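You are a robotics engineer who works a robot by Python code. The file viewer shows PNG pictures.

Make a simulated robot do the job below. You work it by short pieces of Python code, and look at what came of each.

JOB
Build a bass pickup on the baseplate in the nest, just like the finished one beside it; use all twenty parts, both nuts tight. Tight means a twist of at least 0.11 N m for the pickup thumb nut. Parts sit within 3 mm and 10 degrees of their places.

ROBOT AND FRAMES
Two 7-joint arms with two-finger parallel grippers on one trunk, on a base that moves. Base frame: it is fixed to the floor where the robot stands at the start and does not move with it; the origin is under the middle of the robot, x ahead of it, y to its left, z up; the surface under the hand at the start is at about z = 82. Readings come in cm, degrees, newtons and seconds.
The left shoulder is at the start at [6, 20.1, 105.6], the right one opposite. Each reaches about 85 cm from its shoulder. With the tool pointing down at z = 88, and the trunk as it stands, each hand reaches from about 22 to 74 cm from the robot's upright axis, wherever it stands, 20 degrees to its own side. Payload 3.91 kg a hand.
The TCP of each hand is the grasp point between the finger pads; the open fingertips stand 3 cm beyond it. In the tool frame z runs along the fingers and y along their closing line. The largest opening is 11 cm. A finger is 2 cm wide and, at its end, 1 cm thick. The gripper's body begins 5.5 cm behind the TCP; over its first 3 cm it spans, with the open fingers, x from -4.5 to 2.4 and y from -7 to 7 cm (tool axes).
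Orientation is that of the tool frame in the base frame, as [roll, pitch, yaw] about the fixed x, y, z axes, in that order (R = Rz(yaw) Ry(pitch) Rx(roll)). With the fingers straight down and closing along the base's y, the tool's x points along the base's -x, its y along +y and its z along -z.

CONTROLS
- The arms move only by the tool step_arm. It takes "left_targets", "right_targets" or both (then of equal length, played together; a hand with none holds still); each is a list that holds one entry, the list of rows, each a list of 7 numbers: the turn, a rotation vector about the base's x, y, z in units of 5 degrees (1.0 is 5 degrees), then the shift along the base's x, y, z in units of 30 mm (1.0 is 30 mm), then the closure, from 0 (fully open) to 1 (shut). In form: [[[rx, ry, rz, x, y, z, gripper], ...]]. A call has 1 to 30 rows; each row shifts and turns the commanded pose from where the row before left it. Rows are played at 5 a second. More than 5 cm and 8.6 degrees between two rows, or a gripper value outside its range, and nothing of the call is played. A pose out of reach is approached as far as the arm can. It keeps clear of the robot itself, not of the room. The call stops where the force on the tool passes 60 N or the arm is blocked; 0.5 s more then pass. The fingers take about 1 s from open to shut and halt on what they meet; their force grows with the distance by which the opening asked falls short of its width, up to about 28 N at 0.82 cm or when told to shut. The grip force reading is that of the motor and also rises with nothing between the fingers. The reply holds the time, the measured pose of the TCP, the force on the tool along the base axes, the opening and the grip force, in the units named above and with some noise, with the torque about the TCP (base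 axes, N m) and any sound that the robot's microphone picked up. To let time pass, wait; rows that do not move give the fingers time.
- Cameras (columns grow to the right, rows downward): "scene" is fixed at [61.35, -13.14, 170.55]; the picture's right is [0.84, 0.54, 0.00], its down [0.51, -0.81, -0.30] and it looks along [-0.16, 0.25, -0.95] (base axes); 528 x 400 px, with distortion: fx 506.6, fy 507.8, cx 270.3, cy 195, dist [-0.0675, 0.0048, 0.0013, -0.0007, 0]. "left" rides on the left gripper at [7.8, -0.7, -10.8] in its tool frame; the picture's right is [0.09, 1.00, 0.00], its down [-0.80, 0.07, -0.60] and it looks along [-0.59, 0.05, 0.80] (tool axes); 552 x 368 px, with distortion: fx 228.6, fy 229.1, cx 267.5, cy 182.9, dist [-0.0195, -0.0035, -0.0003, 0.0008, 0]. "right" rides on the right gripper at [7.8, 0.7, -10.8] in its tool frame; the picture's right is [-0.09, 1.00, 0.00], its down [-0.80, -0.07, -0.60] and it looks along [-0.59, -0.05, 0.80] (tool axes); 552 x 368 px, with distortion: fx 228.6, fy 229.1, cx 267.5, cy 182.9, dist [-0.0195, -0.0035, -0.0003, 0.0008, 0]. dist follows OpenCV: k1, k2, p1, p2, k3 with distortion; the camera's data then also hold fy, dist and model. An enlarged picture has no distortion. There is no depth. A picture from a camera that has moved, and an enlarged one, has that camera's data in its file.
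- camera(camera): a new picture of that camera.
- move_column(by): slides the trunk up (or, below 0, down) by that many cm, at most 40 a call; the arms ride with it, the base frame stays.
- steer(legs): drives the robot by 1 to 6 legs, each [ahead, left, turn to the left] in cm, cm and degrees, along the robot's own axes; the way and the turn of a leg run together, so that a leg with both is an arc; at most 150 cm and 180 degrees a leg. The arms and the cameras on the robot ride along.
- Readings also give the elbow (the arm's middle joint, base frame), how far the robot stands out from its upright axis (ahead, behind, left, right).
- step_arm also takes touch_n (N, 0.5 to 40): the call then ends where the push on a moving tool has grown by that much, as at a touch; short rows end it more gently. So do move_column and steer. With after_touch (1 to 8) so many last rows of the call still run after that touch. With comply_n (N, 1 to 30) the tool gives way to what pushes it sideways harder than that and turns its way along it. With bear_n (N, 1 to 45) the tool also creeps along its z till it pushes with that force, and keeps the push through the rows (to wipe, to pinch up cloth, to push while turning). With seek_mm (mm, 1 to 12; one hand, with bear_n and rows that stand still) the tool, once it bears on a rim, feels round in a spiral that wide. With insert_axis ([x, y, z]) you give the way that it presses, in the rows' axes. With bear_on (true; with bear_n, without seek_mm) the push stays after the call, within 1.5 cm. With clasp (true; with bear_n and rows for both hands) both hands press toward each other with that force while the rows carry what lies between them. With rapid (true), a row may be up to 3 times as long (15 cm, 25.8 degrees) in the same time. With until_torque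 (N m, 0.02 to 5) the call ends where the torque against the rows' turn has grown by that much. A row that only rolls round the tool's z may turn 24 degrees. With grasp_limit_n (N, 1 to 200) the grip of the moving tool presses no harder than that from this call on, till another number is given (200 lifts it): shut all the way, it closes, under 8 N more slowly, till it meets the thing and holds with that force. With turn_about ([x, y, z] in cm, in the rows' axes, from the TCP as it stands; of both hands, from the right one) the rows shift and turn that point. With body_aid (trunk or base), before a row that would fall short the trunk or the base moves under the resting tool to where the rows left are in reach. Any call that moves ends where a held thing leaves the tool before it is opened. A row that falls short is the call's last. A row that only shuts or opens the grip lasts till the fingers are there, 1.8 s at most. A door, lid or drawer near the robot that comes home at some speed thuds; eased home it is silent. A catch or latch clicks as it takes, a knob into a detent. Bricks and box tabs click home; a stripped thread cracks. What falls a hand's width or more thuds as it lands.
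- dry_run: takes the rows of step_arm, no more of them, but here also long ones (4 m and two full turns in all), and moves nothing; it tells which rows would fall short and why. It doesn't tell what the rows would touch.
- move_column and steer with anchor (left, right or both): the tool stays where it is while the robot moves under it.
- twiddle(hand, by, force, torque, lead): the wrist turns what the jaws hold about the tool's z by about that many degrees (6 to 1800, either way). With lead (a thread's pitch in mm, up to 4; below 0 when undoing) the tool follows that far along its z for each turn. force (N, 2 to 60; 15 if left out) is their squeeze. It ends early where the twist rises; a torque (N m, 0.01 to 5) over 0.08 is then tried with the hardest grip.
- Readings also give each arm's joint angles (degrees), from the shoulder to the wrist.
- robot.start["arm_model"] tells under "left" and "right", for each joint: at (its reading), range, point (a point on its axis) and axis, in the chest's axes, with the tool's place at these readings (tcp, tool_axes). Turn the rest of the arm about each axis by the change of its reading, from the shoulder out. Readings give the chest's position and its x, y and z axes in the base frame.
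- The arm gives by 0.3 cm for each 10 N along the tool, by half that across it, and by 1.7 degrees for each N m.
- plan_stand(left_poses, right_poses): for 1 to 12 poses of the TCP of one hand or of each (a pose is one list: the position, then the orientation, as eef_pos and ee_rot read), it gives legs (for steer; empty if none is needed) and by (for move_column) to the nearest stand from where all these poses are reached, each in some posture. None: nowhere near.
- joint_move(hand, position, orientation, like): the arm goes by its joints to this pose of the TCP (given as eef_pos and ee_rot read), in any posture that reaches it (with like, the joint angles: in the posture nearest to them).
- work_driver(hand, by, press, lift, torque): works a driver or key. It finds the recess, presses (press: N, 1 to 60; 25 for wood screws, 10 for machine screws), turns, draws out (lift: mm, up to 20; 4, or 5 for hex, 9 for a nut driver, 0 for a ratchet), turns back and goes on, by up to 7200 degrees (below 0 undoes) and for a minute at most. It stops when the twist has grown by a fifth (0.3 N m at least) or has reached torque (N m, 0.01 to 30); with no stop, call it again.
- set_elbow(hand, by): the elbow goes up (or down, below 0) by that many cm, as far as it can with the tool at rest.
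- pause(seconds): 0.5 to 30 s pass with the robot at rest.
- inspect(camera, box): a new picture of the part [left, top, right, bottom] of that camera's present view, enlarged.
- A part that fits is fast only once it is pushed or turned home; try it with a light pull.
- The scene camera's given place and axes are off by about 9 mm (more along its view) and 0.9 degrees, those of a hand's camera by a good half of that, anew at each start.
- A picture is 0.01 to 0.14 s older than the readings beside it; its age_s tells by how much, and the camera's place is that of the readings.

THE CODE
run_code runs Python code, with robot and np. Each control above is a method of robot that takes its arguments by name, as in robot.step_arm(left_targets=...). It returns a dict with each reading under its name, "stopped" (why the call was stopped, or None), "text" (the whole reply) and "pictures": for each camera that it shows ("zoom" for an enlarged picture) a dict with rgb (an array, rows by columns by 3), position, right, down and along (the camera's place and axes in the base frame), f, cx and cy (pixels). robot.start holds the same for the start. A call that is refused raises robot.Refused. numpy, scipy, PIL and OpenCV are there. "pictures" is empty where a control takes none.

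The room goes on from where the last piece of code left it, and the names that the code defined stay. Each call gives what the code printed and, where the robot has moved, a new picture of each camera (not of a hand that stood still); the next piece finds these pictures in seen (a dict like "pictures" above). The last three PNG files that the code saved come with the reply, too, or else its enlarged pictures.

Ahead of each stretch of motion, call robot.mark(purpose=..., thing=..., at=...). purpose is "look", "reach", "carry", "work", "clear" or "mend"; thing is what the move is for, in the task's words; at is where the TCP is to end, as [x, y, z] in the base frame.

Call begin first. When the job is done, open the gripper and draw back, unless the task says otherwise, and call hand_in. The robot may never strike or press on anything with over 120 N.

Request:
begin()

```text
The code runs in /workdir/runs/start0.
time: 0.0
left_eef_pos: [44.33, 21.62, 113.99]
left_ee_rot: [180.0, -0.1, 180.0]
left_contact_force: [0.1, 0.2, -0.2]
left_ft_torque: [-0.01, 0.0, -0.01]
left_opening: 11.0
left_grip_force: 0.0
left_joint angles: [-12.6, 14.3, 0.0, 84.9, -19.6, 85.6, 14.9]
left_elbow: [14.27, 29.75, 137.08]
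right_eef_pos: [36.96, -7.6, 117.25]
right_ee_rot: [180.0, -0.1, 180.0]
right_contact_force: [0.8, -0.1, 0.2]
right_ft_torque: [0.0, 0.0, 0.02]
right_opening: 11.0
right_grip_force: 0.0
right_joint angles: [-29.3, 13.6, 8.9, 89.4, -17.7, 90.0, 40.2]
right_elbow: [12.58, -27.68, 137.99]
trunk travel left (down, up): [-50.0, 9.0]
robot x, y, heading: [0.14, -0.03, -0.4]
stands out: [49.0, 28.7, 36.6, 35.2]
chest position: [0.06, 0.03, 105.55]
chest axes: [[1.0, 0.0, -0.0015], [0.0, 1.0, -0.0003], [0.0015, 0.0003, 1.0]]
at 0 s; pictures: scene, right, left
```

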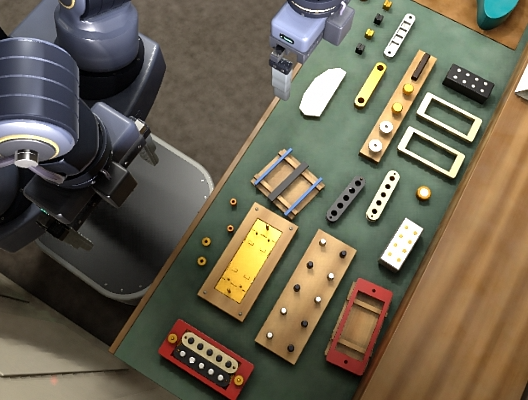

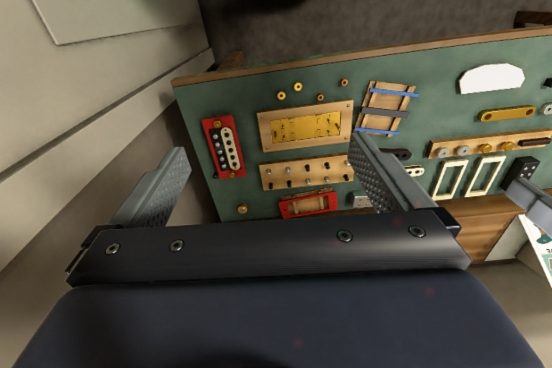

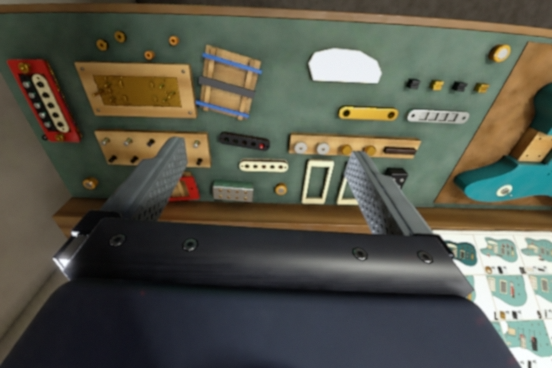

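```python
import numpy as np, cv2
from PIL import Image
print(robot.start.keys())
print(robot.start['arm_model'])
for k,v in robot.start['pictures'].items():
    print(k,{a:b for a,b in v.items() if a!='rgb'})
def zoom(cam,box,name=None):
    r=robot.inspect(camera=cam,box=box)
    p=r['pictures']['zoom']
    if name: Image.fromarray(p['rgb']).save(name)
    return p
z1=zoom('scene',[150,305,270,400],'z1.png')
z2=zoom('scene',[185,190,315,330],'z2.png')
z3=zoom('scene',[250,220,400,380],'z3.png')
print({a:b for a,b in z1.items() if a!='rgb'}, z1['rgb'].shape)
```

```text
dict_keys(['stopped', 'text', 'time', 'left_eef_pos', 'left_ee_rot', 'left_contact_force', 'left_ft_torque', 'left_opening', 'left_grip_force', 'left_joint angles', 'left_elbow', 'right_eef_pos', 'right_ee_rot', 'right_contact_force', 'right_ft_torque', 'right_opening', 'right_grip_force', 'right_joint angles', 'right_elbow', 'trunk travel left (down, up)', 'robot x, y, heading', 'stands out', 'chest position', 'chest axes', 'pictures', 'arm_model'])
{'left': {'at': [-12.57, 14.27, 0.03, 84.93, -19.63, 85.6, 14.95], 'range': [[-129.0, 129.0], [-84.0, 118.0], [-147.0, 147.0], [2.0, 152.0], [-164.0, 164.0], [-115.0, 115.0], [-172.0, 172.0]], 'point': [[5.87, 14.6, -15.08], [5.84, 20.11, 0.04], [8.27, 22.97, 9.46], [13.93, 29.63, 31.44], [23.55, 27.07, 30.7], [43.99, 21.61, 29.11], [44.0, 21.62, 22.11]], 'axis': [[-0.0014, 0.3427, 0.9395], [0.2182, 0.9169, -0.3341], [-0.2392, -0.2817, -0.9292], [0.2186, 0.9168, -0.3342], [-0.9635, 0.2571, 0.0749], [0.2579, 0.9662, 0.0008], [-0.002, -0.0003, 1.0]], 'slides': [False, False, False, False, False, False, False], 'tcp': [44.03, 21.62, 8.61], 'tool_axes': [[-1.0, -0.0001, -0.002], [-0.0001, 1.0, 0.0003], [0.002, 0.0003, -1.0]]}, 'right': {'at': [-29.33, 13.61, 8.88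, 89.36, -17.73, 89.95, 40.2], 'range': [[-129.0, 129.0], [-84.0, 118.0], [-147.0, 147.0], [2.0, 152.0], [-164.0, 164.0], [-115.0, 115.0], [-172.0, 172.0]], 'point': [[5.87, -14.65, -15.09], [5.84, -20.17, 0.03], [7.91, -22.45, 9.69], [12.73, -27.78, 32.23], [20.36, -21.34, 32.24], [36.56, -7.64, 32.26], [36.57, -7.64, 25.26]], 'axis': [[0.0014, 0.3431, -0.9393], [-0.4903, 0.8189, 0.2984], [0.2038, -0.2252, 0.9528], [-0.6152, 0.7276, 0.3036], [0.7638, 0.6455, 0.0009], [-0.6455, 0.7638, -0.001], [0.002, 0.0004, -1.0]], 'slides': [False, False, False, False, False, False, False], 'tcp': [36.6, -7.63, 11.76], 'tool_axes': [[-1.0, 0.0, -0.002], [0.0, 1.0, 0.0004], [0.002, 0.0004, -1.0]]}}
scene {'position': array([ 61.35, -13.14, 170.55]), 'right': array([0.8443, 0.5358, 0.    ]), 'down': array([ 0.511 , -0.8053, -0.3007]), 'along': array([-0.1611,  0.2539, -0.9537]), 'f': 506.6, 'cx': 270.3, 'cy': 195.0, 'fy': 507.8, 'dist': array([-0.0675,  0.0048,  0.0013, -0.0007,  0.    ]), 'model': 'radial', 'age_s': 0.089}
right {'position': array([ 29.25,  -6.88, 128.02]), 'right': array([ 8.810e-02,  9.961e-01, -7.000e-04]), 'down': array([ 0.8027, -0.0706,  0.5923]), 'along': array([ 0.5899, -0.0528, -0.8058]), 'f': 228.6, 'cx': 267.5, 'cy': 182.9, 'fy': 229.1, 'dist': array([-0.0195, -0.0035, -0.0003,  0.0008,  0.    ]), 'model': 'radial', 'age_s': 0.03}
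left {'position': array([ 36.62,  21.02, 124.82]), 'right': array([-8.750e-02,  9.961e-01,  2.000e-04]), 'down': array([0.8022, 0.0703, 0.5929]), 'along': array([ 0.5906,  0.0521, -0.8053]), 'f': 228.6, 'cx': 267.5, 'cy': 182.9, 'fy': 229.1, 'dist': array([-0.0195, -0.0035, -0.0003,  0.0008,  0.    ]), 'model': 'radial', 'age_s': 0.047}
{'position': array([ 61.35, -13.14, 170.55]), 'right': array([0.8443, 0.5358, 0.    ]), 'down': array([ 0.511 , -0.8053, -0.3007]), 'along': array([-0.1611,  0.2539, -0.9537]), 'f': 2080.4, 'cx': 514.6, 'cy': -451.7, 'age_s': 0.089} (399, 528, 3)
at 0 s; pictures: z1.png, z2.png, z3.png
```

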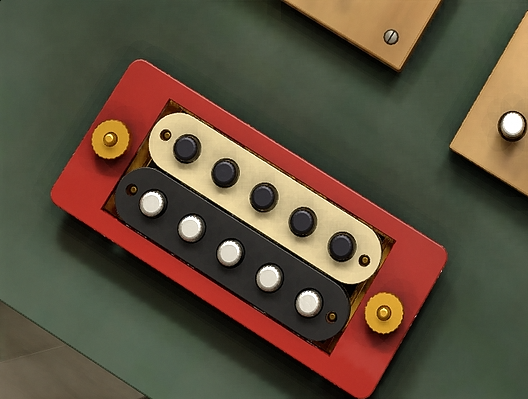

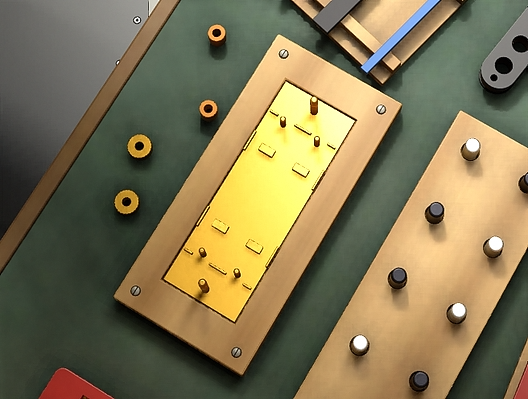

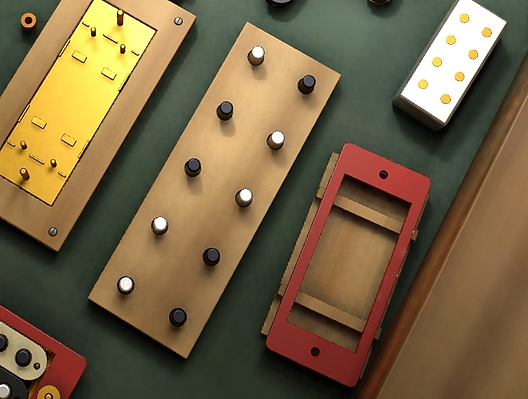

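```python
z4=zoom('scene',[240,135,340,235],'z4.png')
z5=zoom('scene',[315,155,435,245],'z5.png')
z6=zoom('right',[190,105,260,185],'z6.png')
```

```text
at 0 s; pictures: z4.png, z5.png, z6.png
```

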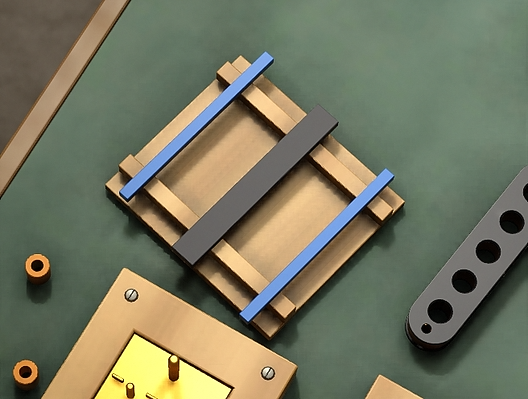

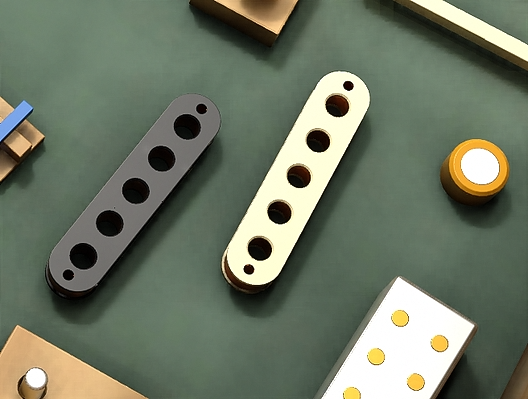

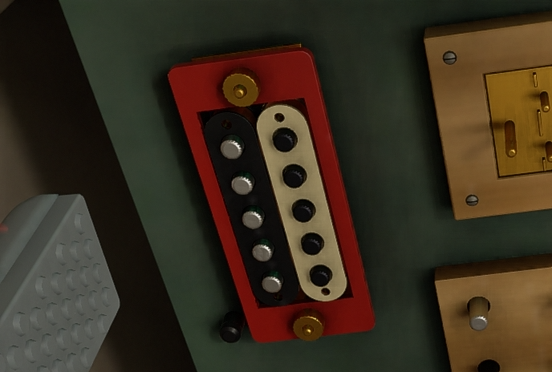

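```python
z7=zoom('left',[0,50,95,150],'z7.png')
z8=zoom('right',[250,70,370,160],'z8.png')
z9=zoom('left',[185,35,305,180],'z9.png')
```

```text
at 0 s; pictures: z7.png, z8.png, z9.png
```

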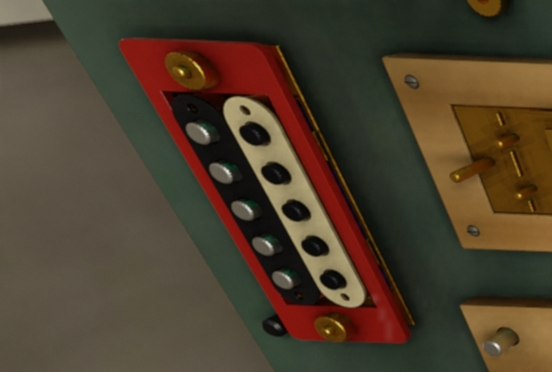

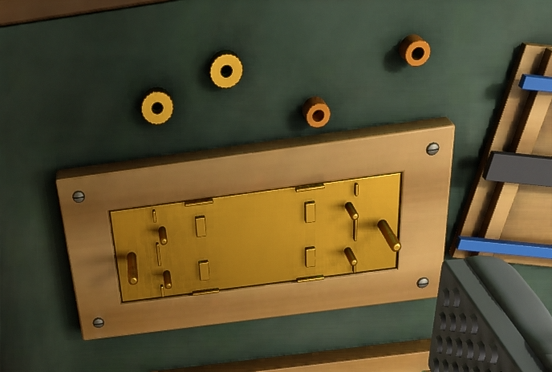

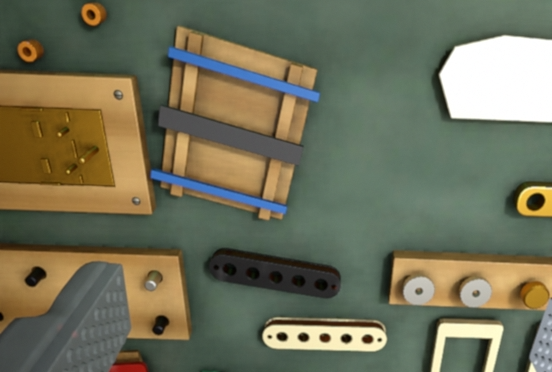

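```python
z10=zoom('scene',[235,205,295,265],'z10.png')
z11=zoom('scene',[205,260,265,320],'z11.png')
z12=zoom('left',[440,215,552,368],'z12.png')
```

```text
at 0 s; pictures: z10.png, z11.png, z12.png
```

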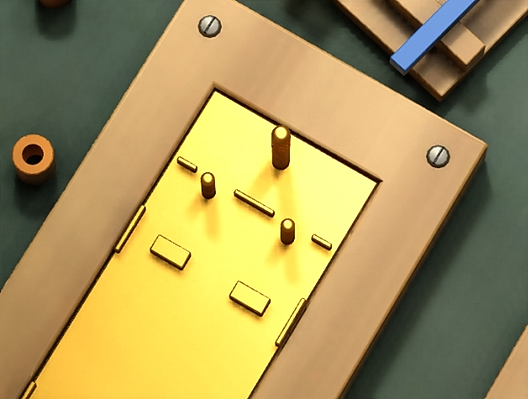

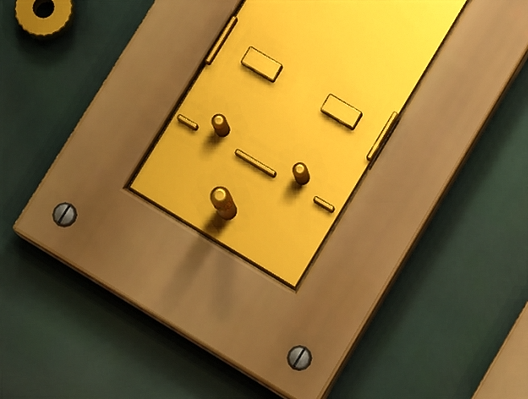

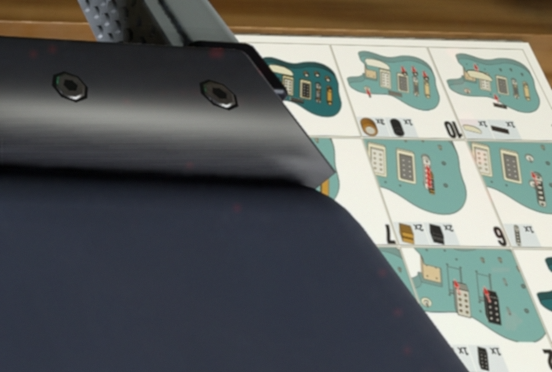

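```python
z13=zoom('scene',[155,315,210,365],'z13.png')
z14=zoom('scene',[205,350,260,400],'z14.png')
z15=zoom('right',[255,150,375,225],'z15.png')
```

```text
at 0 s; pictures: z13.png, z14.png, z15.png
```

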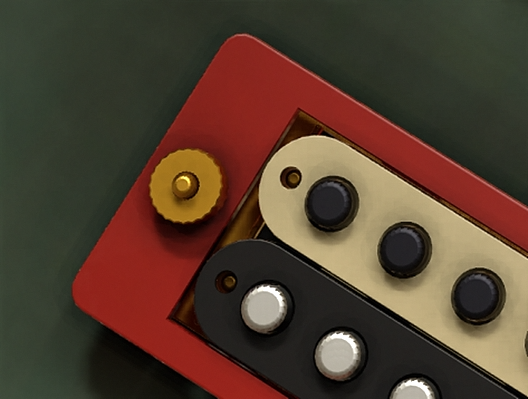

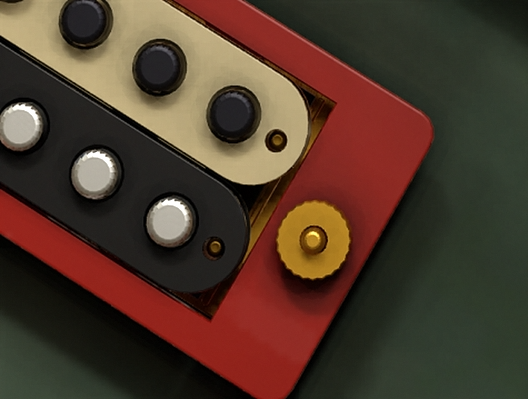

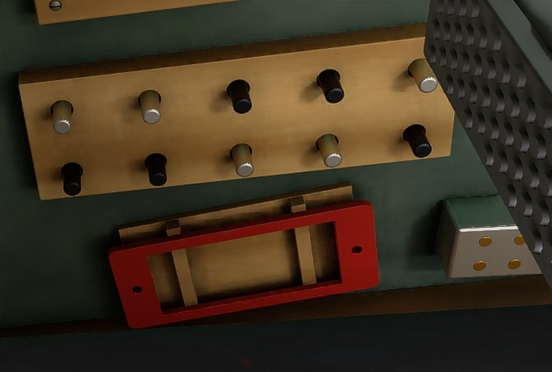

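```python
import time
from scipy.spatial.transform import Rotation as Rot
from scipy.optimize import least_squares
def Rm(p): return np.stack([p['right'],p['down'],p['along']],1)
def ortho_R(p):
    U,_,Vt=np.linalg.svd(Rm(p)); return U@Vt
def proj(p,X):
    X=np.asarray(X,float); c=(X-p['position'])@ortho_R(p)
    x=c[...,0]/c[...,2]; y=c[...,1]/c[...,2]
    if 'dist' in p:
        k1,k2,p1,p2,k3=p['dist']; r2=x*x+y*y; s=1+k1*r2+k2*r2**2+k3*r2**3
        x,y=x*s+2*p1*x*y+p2*(r2+2*x*x), y*s+p1*(r2+2*y*y)+2*p2*x*y
    return np.stack([p['f']*x+p['cx'],p.get('fy',p['f'])*y+p['cy']],-1)
def nrm(p,u,v):
    K=np.array([[p['f'],0,p['cx']],[0,p.get('fy',p['f']),p['cy']],[0,0,1]])
    if 'dist' in p:
        x,y=cv2.undistortPoints(np.array([[[u,v]]],float),K,np.array(p['dist'],float))[0,0]
    else: x,y=(u-p['cx'])/p['f'],(v-p['cy'])/p['f']
    return np.array([x,y,1.])
def ray(p,u,v):
    d=ortho_R(p)@nrm(p,u,v); return np.array(p['position'],float),d/np.linalg.norm(d)
def onz(p,u,v,z):
    o,d=ray(p,u,v); return o+d*(z-o[2])/d[2]
def tri(obs):
    A=np.zeros((3,3));b=np.zeros(3);rs=[ray(*o) for o in obs]
    for o,d in rs:
        M=np.eye(3)-np.outer(d,d);A+=M;b+=M@o
    X=np.linalg.solve(A,b)
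    return X,[round(float(np.linalg.norm(np.cross(X-o,d))),3) for o,d in rs]
np.set_printoptions(precision=3,suppress=True,linewidth=160)
# nest screws
print(tri([(z2,284,54),(z8,433,149)]))
print(tri([(z2,381,109),(z8,423,283)]))
print(tri([(z2,136,291),(z8,79,197)]))
print(tri([(z2,237,352),(z8,98,322)]))
print('left', tri([(z2,284,54),(z9,119,94)]), tri([(z2,381,109),(z9,136,201)]))
print(tri([(z8,433,149),(z9,119,94)]),tri([(z8,423,283),(z9,136,201)]))
print('post',tri([(z2,314,100),(z8,397,247)]),tri([(z2,202,282),(z8,133,280)]))
print('nuts',tri([(z2,140,146),(z8,226,71)]),tri([(z2,126,202),(z8,157,108)]))
print('sleeves',tri([(z2,217,33),(z8,417,53)]),tri([(z2,208,108),(z8,318,115)]))
```

```text
(array([45.535,  7.599, 81.329]), [0.558, 0.558])
(array([52.738,  7.876, 81.38 ]), [0.594, 0.594])
(array([ 46.274, -10.007,  81.369]), [0.497, 0.497])
(array([53.486, -9.709, 81.285]), [0.522, 0.522])
left (array([45.675,  7.057, 81.303]), [0.027, 0.027]) (array([52.948,  7.347, 81.439]), [0.127, 0.127])
(array([45.155,  7.644, 82.899]), [0.209, 0.209]) (array([52.215,  7.97 , 82.928]), [0.255, 0.255])
post (array([49.232,  5.468, 84.224]), [0.567, 0.567]) (array([49.744, -7.561, 84.272]), [0.492, 0.492])
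nuts (array([41.084, -2.367, 80.57 ]), [0.451, 0.451]) (array([42.445, -5.782, 80.703]), [0.481, 0.481])
sleeves (array([41.042,  6.481, 80.974]), [0.502, 0.502]) (array([43.413,  1.976, 81.097]), [0.491, 0.491])
at 0 s; pictures: none, as the robot has not moved
```

```python
t0=time.time()
r=robot.camera(camera='right')
print({k:v for k,v in r.items() if k!='pictures'})
print(time.time()-t0)
SZ={'scene':(528,400),'right':(552,368),'left':(552,368)}
def hires(cam,box,s=6.0):
    W,H=SZ[cam]; tw,th=W/s,H/s
    l,t,rr,b=box
    nx=max(1,int(np.ceil((rr-l-tw)/(tw*0.9)))+1); ny=max(1,int(np.ceil((b-t-th)/(th*0.9)))+1)
    xs=np.linspace(l,rr-tw,nx) if nx>1 else [(l+rr-tw)/2]; ys=np.linspace(t,b-th,ny) if ny>1 else [(t+b-th)/2]
    tiles=[];rs=[]
    for y in ys:
        for x in xs:
            x=min(max(x,0),W-tw); y=min(max(y,0),H-th)
            r=robot.inspect(camera=cam,box=[float(x),float(y),float(x+tw),float(y+th)])
            tiles.append(r['pictures']['zoom']); rs.append(r)
    f=float(np.median([p['f'] for p in tiles]))
    u0=min(-p['cx']/p['f'] for p in tiles)*f; u1=max((p['rgb'].shape[1]-1-p['cx'])/p['f'] for p in tiles)*f
    v0=min(-p['cy']/p['f'] for p in tiles)*f; v1=max((p['rgb'].shape[0]-1-p['cy'])/p['f'] for p in tiles)*f
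    Wn,Hn=int(u1-u0)+1,int(v1-v0)+1; cx,cy=-u0,-v0
    acc=np.zeros((Hn,Wn,3),np.float32); ws=np.zeros((Hn,Wn),np.float32)
    for p in tiles:
        k=f/p['f']; M=np.array([[k,0,cx-k*p['cx']],[0,k,cy-k*p['cy']]])
        h,w=p['rgb'].shape[:2]
        wt=np.outer(np.minimum(np.arange(h),np.arange(h)[::-1])+.01,np.minimum(np.arange(w),np.arange(w)[::-1])+.01).astype(np.float32)
        wt=np.minimum(wt,4000)
        wi=cv2.warpAffine(wt,M,(Wn,Hn)); im=cv2.warpAffine(p['rgb'].astype(np.float32),M,(Wn,Hn),flags=cv2.INTER_CUBIC,borderMode=cv2.BORDER_REPLICATE)
        acc+=im*wi[...,None]; ws+=wi
    out={'rgb':np.clip(acc/np.maximum(ws,1e-6)[...,None],0,255).astype(np.uint8),'f':f,'cx':cx,'cy':cy,'cam':cam}
    for k in ['position','right','down','along']: out[k]=np.mean([p[k] for p in tiles],0)
    out['pos_sd']=np.std([p['position'] for p in tiles],0)
    out['n']=len(tiles); out['last']={k:v for k,v in rs[-1].items() if k!='pictures'}
    return out
t0=time.time()
S0=hires('scene',[150,130,440,400])
print(time.time()-t0,S0['n'],S0['rgb'].shape,S0['f'],S0['last'])
Image.fromarray(S0['rgb']).save('S0.png')
```

```text
{'stopped': None, 'text': 'taken', 'taken': ''}
1.4206840991973877
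23.701241970062256 20 (1620, 1751, 3) 2998.45 {'stopped': None, 'text': '5.76 times; it has an f, cx and cy of its own', '5.76 times; it has an f, cx and cy of its own': ''}
at 0 s; pictures: S0.png
```

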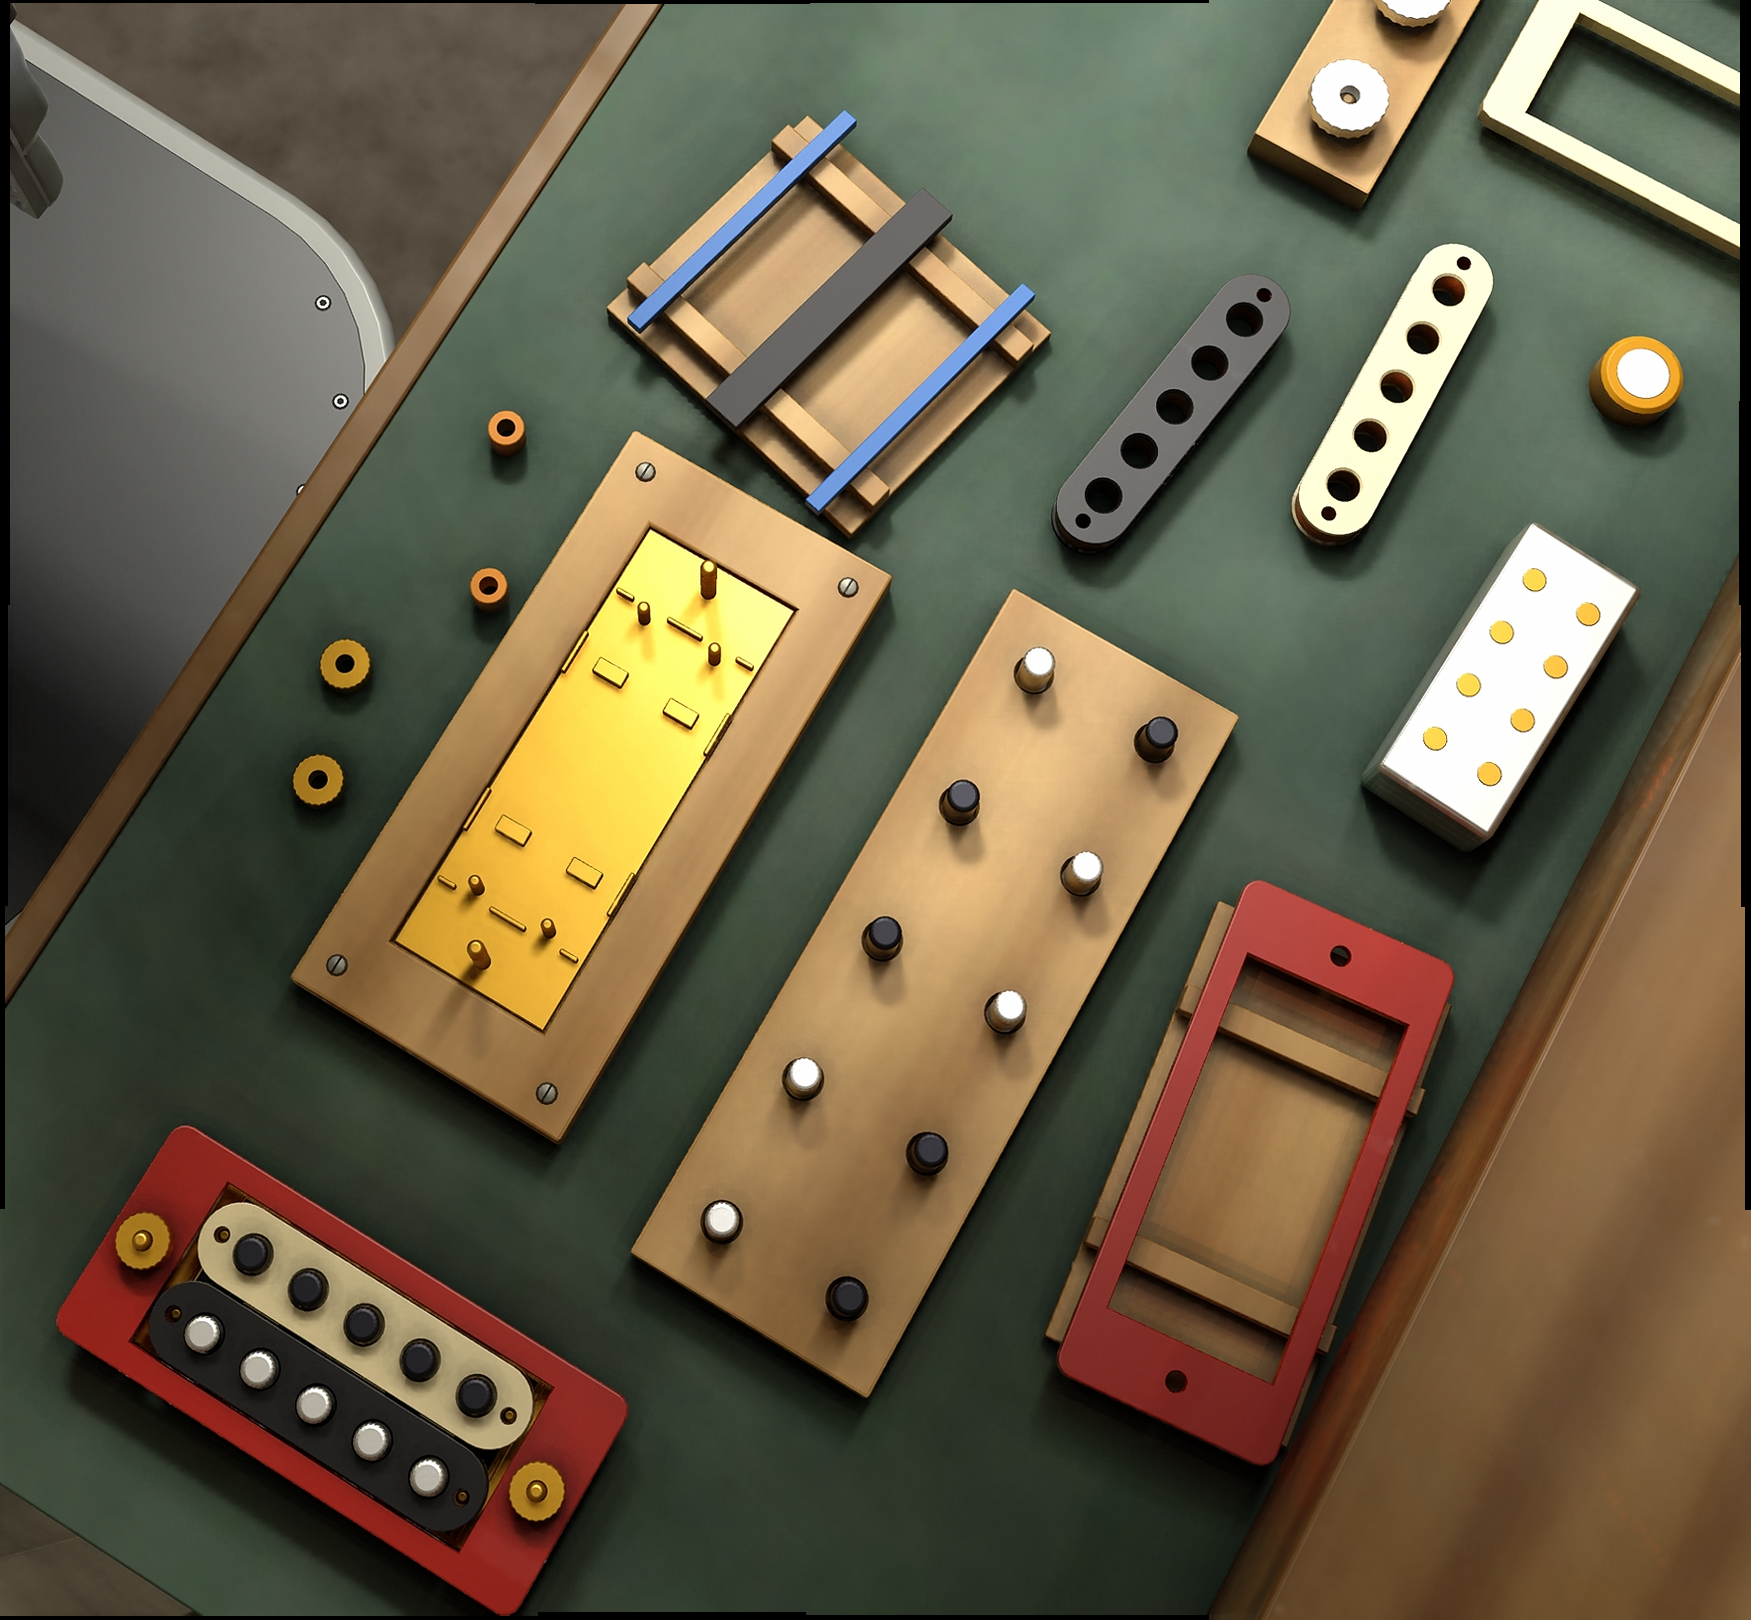

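```python
R0=hires('right',[190,70,450,240])
L0=hires('left',[0,20,300,205])
print(R0['rgb'].shape,R0['f'],R0['pos_sd'],L0['rgb'].shape,L0['f'],L0['pos_sd'])
def gam(im,g=0.7): return (255*(im/255.)**g).astype(np.uint8)
Image.fromarray(gam(R0['rgb'])).save('R0.png'); Image.fromarray(gam(L0['rgb'],0.85)).save('L0.png')
import pickle
pickle.dump((S0,R0,L0),open('m0.pkl','wb'))
print(robot.start['right_eef_pos'],robot.start['right_ee_rot'],robot.start['right_joint angles'])
```

```text
(1035, 1571, 3) 1360.4499999999998 [0. 0. 0.] (1151, 1840, 3) 1325.7 [0. 0. 0.]
[36.96, -7.6, 117.25] [180.0, -0.1, 180.0] [-29.3, 13.6, 8.9, 89.4, -17.7, 90.0, 40.2]
at 0 s; pictures: R0.png, L0.png
```

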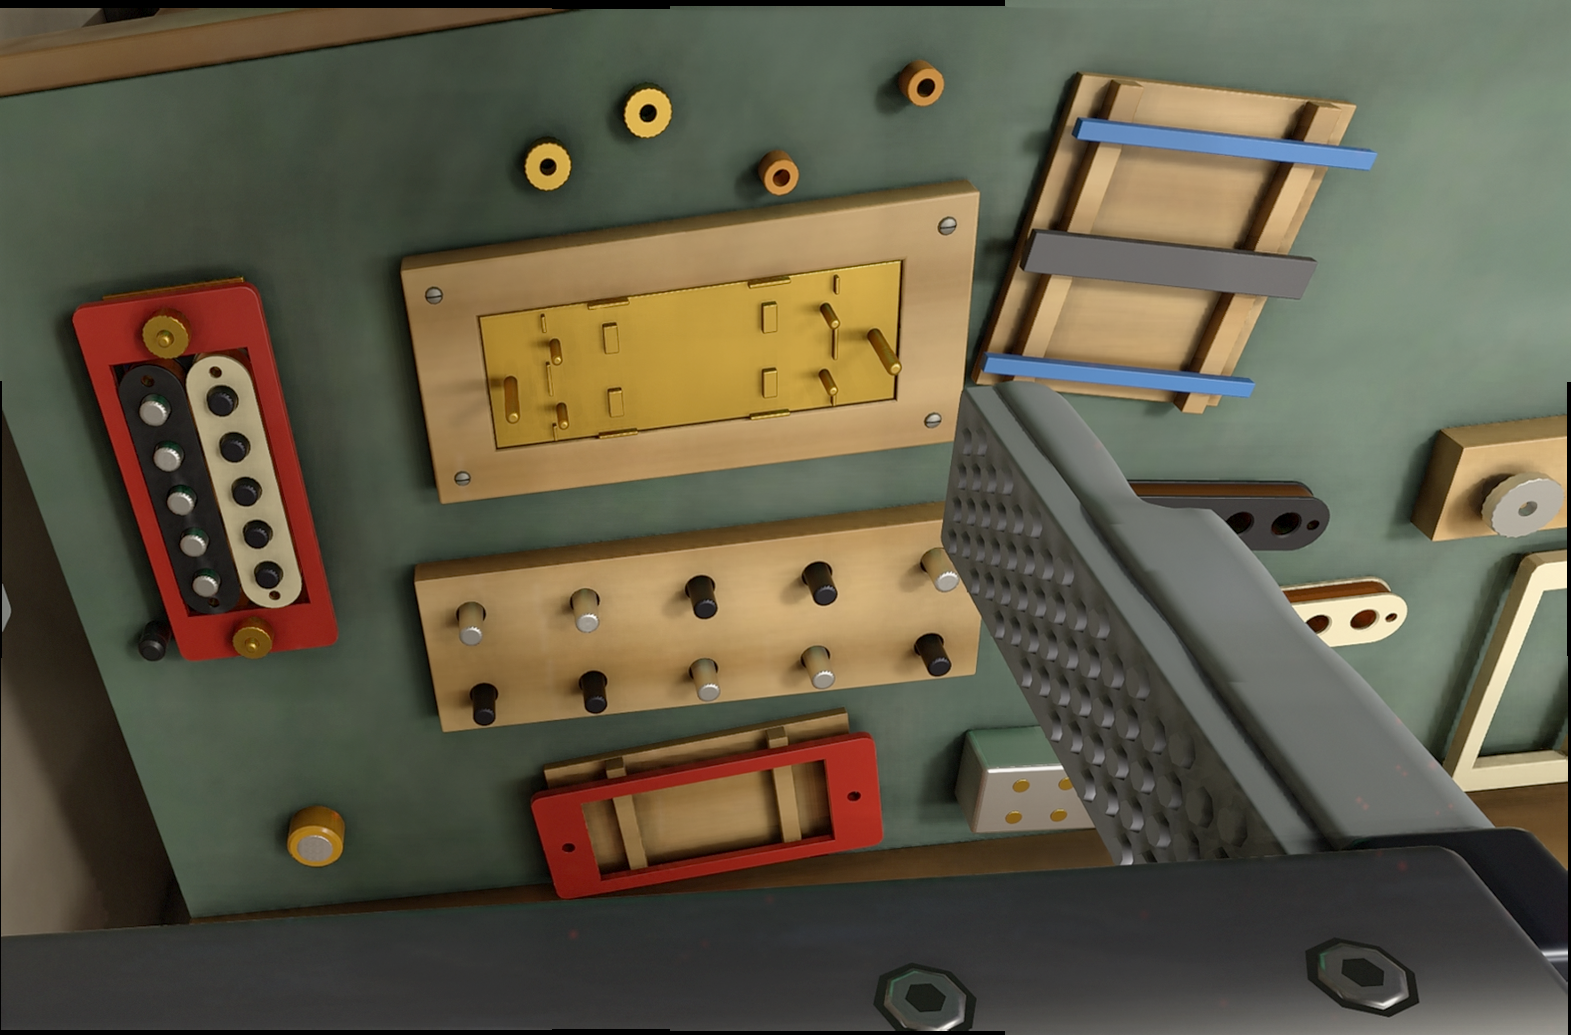

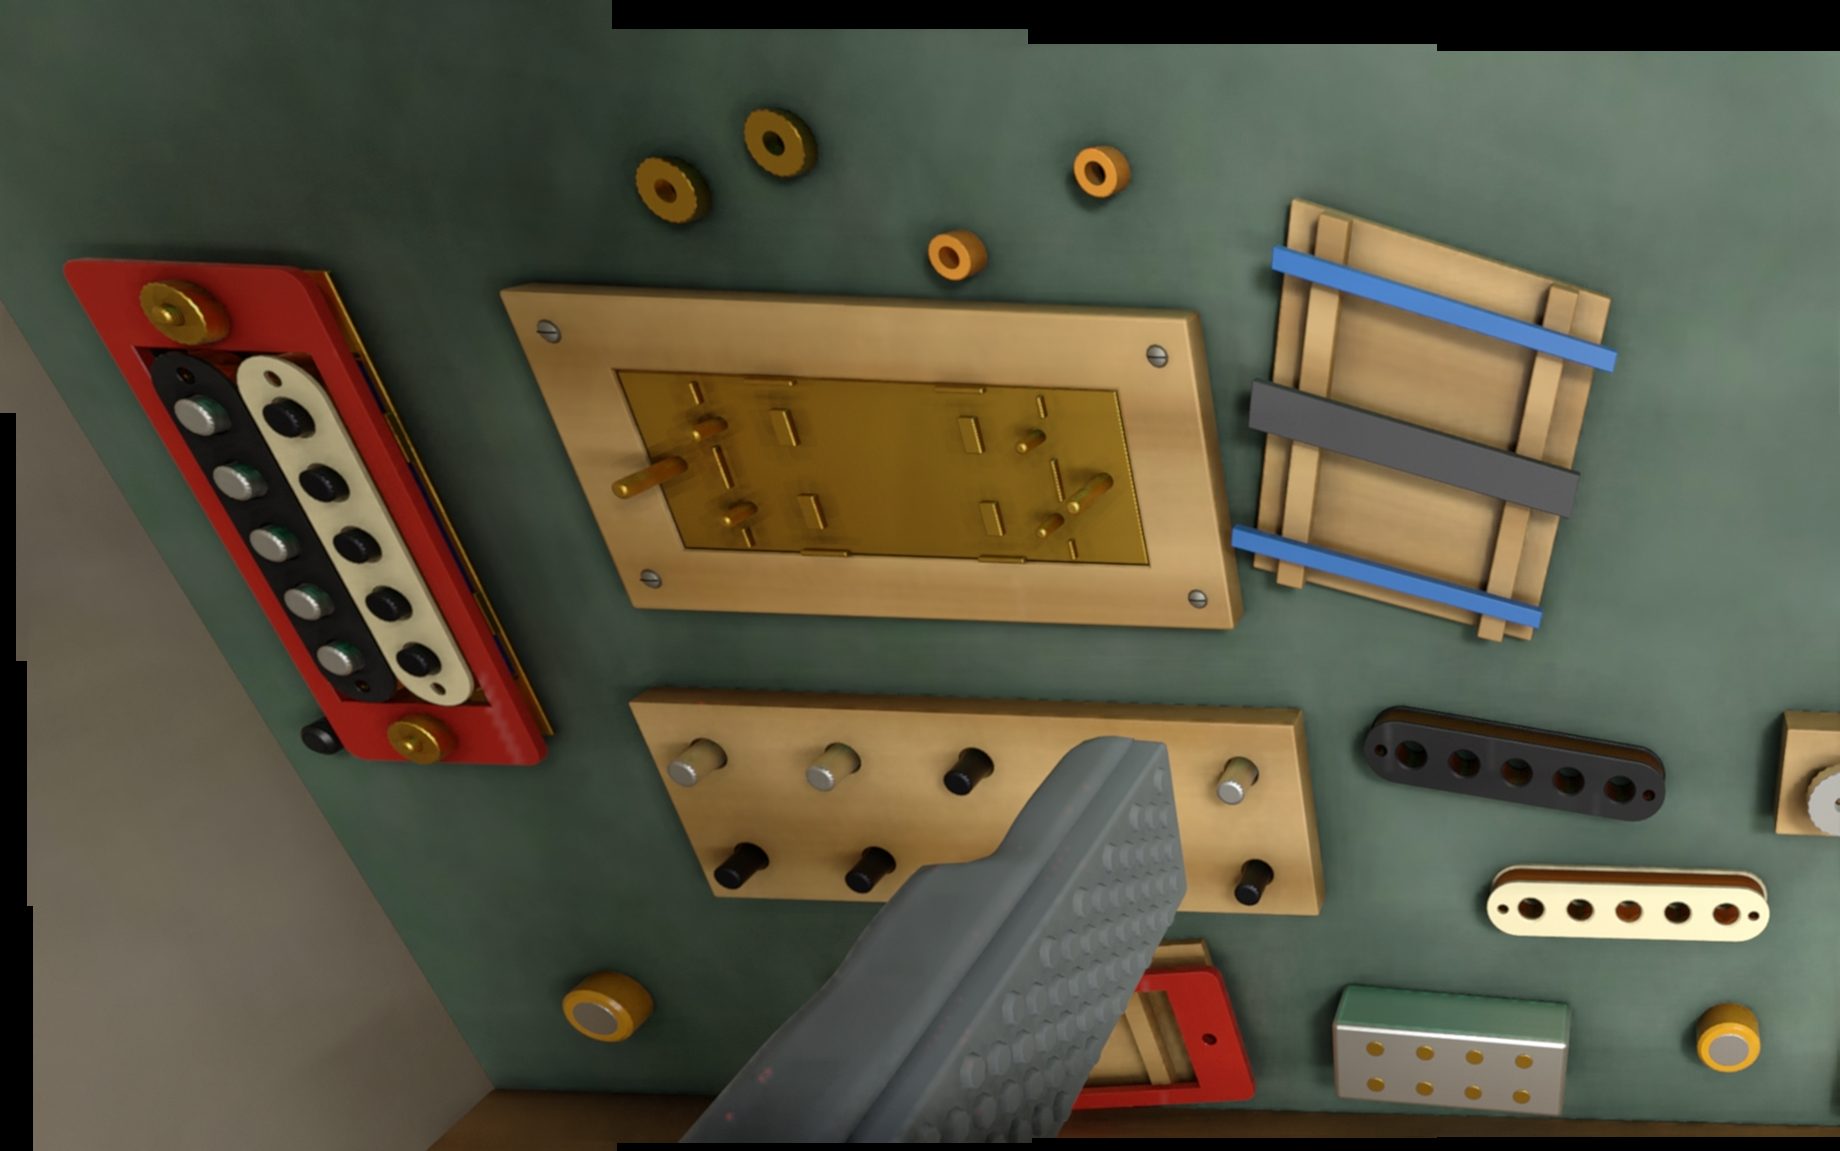

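```python
FA=hires('right',[100,135,210,235]); FB=hires('right',[335,120,440,220])
print(FA['rgb'].shape,FB['rgb'].shape)
Image.fromarray(gam(FA['rgb'],0.6)).save('FA.png'); Image.fromarray(gam(FB['rgb'],0.6)).save('FB.png')
FC=hires('right',[60,205,480,290],s=3)
Image.fromarray(gam(FC['rgb'],0.6)).save('FC.png')
```

```text
(603, 660, 3) (603, 630, 3)
at 0 s; pictures: FA.png, FB.png, FC.png
```

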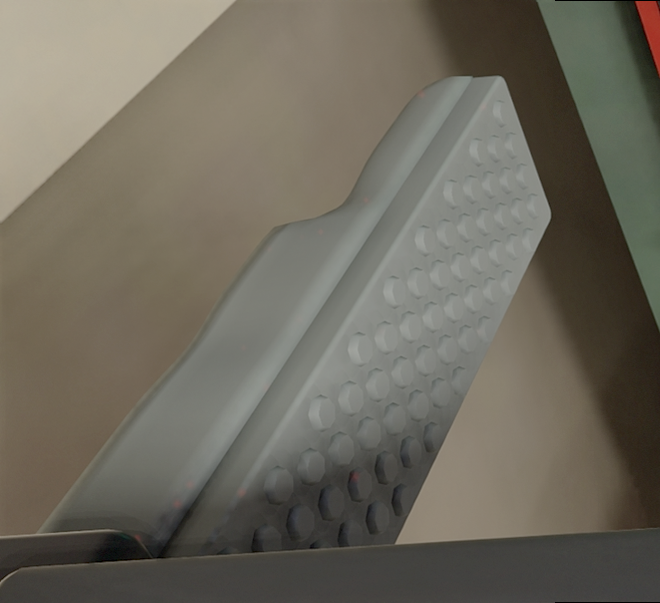

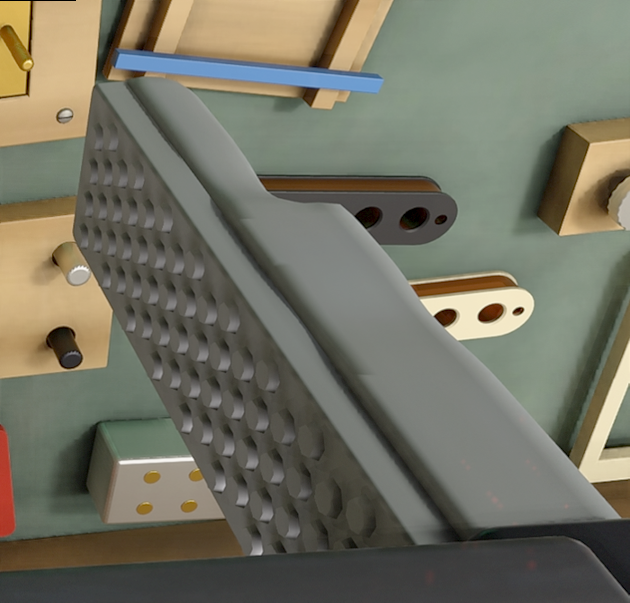

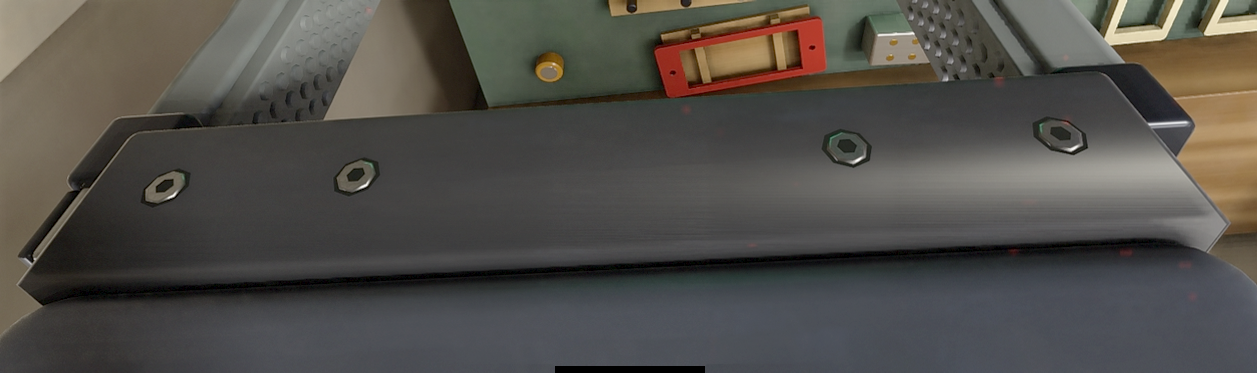

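```python
from scipy.ndimage import map_coordinates, gaussian_filter
def fit_ell(p,c,r,rng=0.35,n=72,sig=0.8,aspect=None,angs=None,it=2):
    im=p['rgb'].astype(np.float32); c=np.array(c,float)
    m=int(r*2+8); x0=max(int(c[0])-m,0); y0=max(int(c[1])-m,0)
    sub=gaussian_filter(np.sqrt(im[y0:y0+2*m+1,x0:x0+2*m+1]+4),(sig,sig,0))
    th=np.linspace(0,2*np.pi,n,endpoint=False) if angs is None else np.radians(np.linspace(angs[0],angs[1],n))
    A=np.eye(2)*r if aspect is None else aspect*r
    for k in range(it):
        ss=np.arange(1-rng,1+rng,0.2/r); D=(A@np.stack([np.cos(th),np.sin(th)])).T
        P=c[None,None]+D[:,None]*ss[None,:,None]
        v=np.stack([map_coordinates(sub[...,j],[P[...,1]-y0,P[...,0]-x0],order=1,mode='nearest') for j in range(3)],-1)
        g=np.linalg.norm(np.gradient(v,axis=1),axis=-1); g=gaussian_filter(g,(0,2))
        i=g.argmax(1); E=P[np.arange(n),i]
        def res(q):
            M=np.array([[q[2],q[4]],[q[4],q[3]]]); return (np.linalg.norm(np.linalg.solve(M,(E-q[:2]).T),axis=0)-1)*r
        s=least_squares(res,[c[0],c[1],A[0,0],A[1,1],A[0,1]],loss='cauchy',f_scale=0.4)
        q=s.x;c=q[:2];A=np.array([[q[2],q[4]],[q[4],q[3]]]); rng=min(rng,max(0.15,2.0/r))
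    return c,A,float(np.median(np.abs(s.fun)))
def sheet(items,name,half=24,k=4,cols=10,g=0.7):
    tiles=[]
    for it in items:
        p,c=it[0],np.array(it[1]); M=np.array([[k,0,half*k-k*c[0]],[0,k,half*k-k*c[1]]],float)
        t=gam(cv2.warpAffine(p['rgb'],M,(2*half*k,2*half*k),flags=cv2.INTER_CUBIC),g).copy()
        cv2.drawMarker(t,(half*k,half*k),(255,0,255),cv2.MARKER_CROSS,9,1)
        if len(it)>2 and it[2] is not None:
            th=np.linspace(0,2*np.pi,40); E=(it[2]@np.stack([np.cos(th),np.sin(th)])).T*k+half*k
            for e in E: cv2.circle(t,(int(round(e[0])),int(round(e[1]))),0,(0,255,255),-1)
        if len(it)>3: cv2.putText(t,str(it[3]),(2,12),cv2.FONT_HERSHEY_SIMPLEX,0.45,(255,255,255),1)
        tiles.append(t)
    while len(tiles)%cols: tiles.append(np.zeros_like(tiles[0]))
    Image.fromarray(np.vstack([np.hstack(tiles[i:i+cols]) for i in range(0,len(tiles),cols)])).save(name)
V={'S0':S0,'R0':R0,'L0':L0}
raw={
'sA':{'S0':(645.5,471.5,10),'R0':(947,226,10),'L0':(1157,356,11)},
'sB':{'S0':(848,587,10),'R0':(932,420,8.5),'L0':(1197.5,599,9.5)},
'sC':{'S0':(337,965,10),'R0':(434,295,9),'L0':(548.5,331,11)},
'sD':{'S0':(546.5,1093,10),'R0':(462.5,479,8),'L0':(650.5,578.5,10)},
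'n1':{'S0':(345,663.5,9.5),'R0':(648,113,9.5),'L0':(774,144,11)},
'n2':{'S0':(318,779.5,9.5),'R0':(547.5,166.5,9),'L0':(665.5,190.5,11)},
'sl1':{'S0':(506,427.5,9.5),'R0':(926,87,9.5),'L0':(1095,172,10.5)},
'sl2':{'S0':(488.5,585,9.5),'R0':(781,177,9),'L0':(948.5,257,10.5)},
'rh1':{'S0':(1340.5,956,10.5),'R0':(853.5,796.5,6),'L0':(1209,1039,6.5)},
'rh2':{'S0':(1176,1381,11),'R0':(568.5,847.5,5.5)},
'kb1':{'S0':(1083.5,521,7.5),'L0':(1380.5,750.5,6.5)},
'kb2':{'S0':(1264,295,7.5),'R0':(1312.5,524.5,5.5),'L0':(1648.5,795,6)},
'cb1':{'S0':(1328.5,513,7.5),'L0':(1503,909,5.5)},
'cb2':{'S0':(1463.5,263,7.5),'R0':(1391,617.5,5.5),'L0':(1753.5,916,5.5)},
'm1':{'S0':(222,1234.5,8),'R0':(215.5,372.5,6),'L0':(272.5,378.5,8.5)},
'm2':{'S0':(508.5,1415.5,8),'R0':(274.5,595.5,5.5),'L0':(438.5,689,7)},
'w1':{'S0':(1435,738,12),'R0':(1021,785.5,7.5),'L0':(1375,1049,8)},
'w2':{'S0':(1489,773.5,12),'R0':(1014,817.5,7.5),'L0':(1375.5,1085,8)},
'w3':{'S0':(1522,720,12),'R0':(1058.5,815,7.5),'L0':(1424.5,1089,8)},
'w4':{'S0':(1534,579.5,12),'L0':(1523.5,1061.5,8)},
'kn':{'S0':(1643,373,26),'L0':(1728,1049,18)},
'gk':{'S0':(1350,95,10),'R0':(1527,508,9)},
}
OBS={}; items=[]
for n,d in raw.items():
    for v,(u,w,r) in d.items():
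        c,A,e=fit_ell(V[v],(u,w),r); OBS[(n,v)]=c; items.append((V[v],c,A,f'{n} {v} {e:.2f}'))
sheet(items,'sh.png',half=20,k=4,cols=10)
```

```text
at 0 s; pictures: sh.png
```

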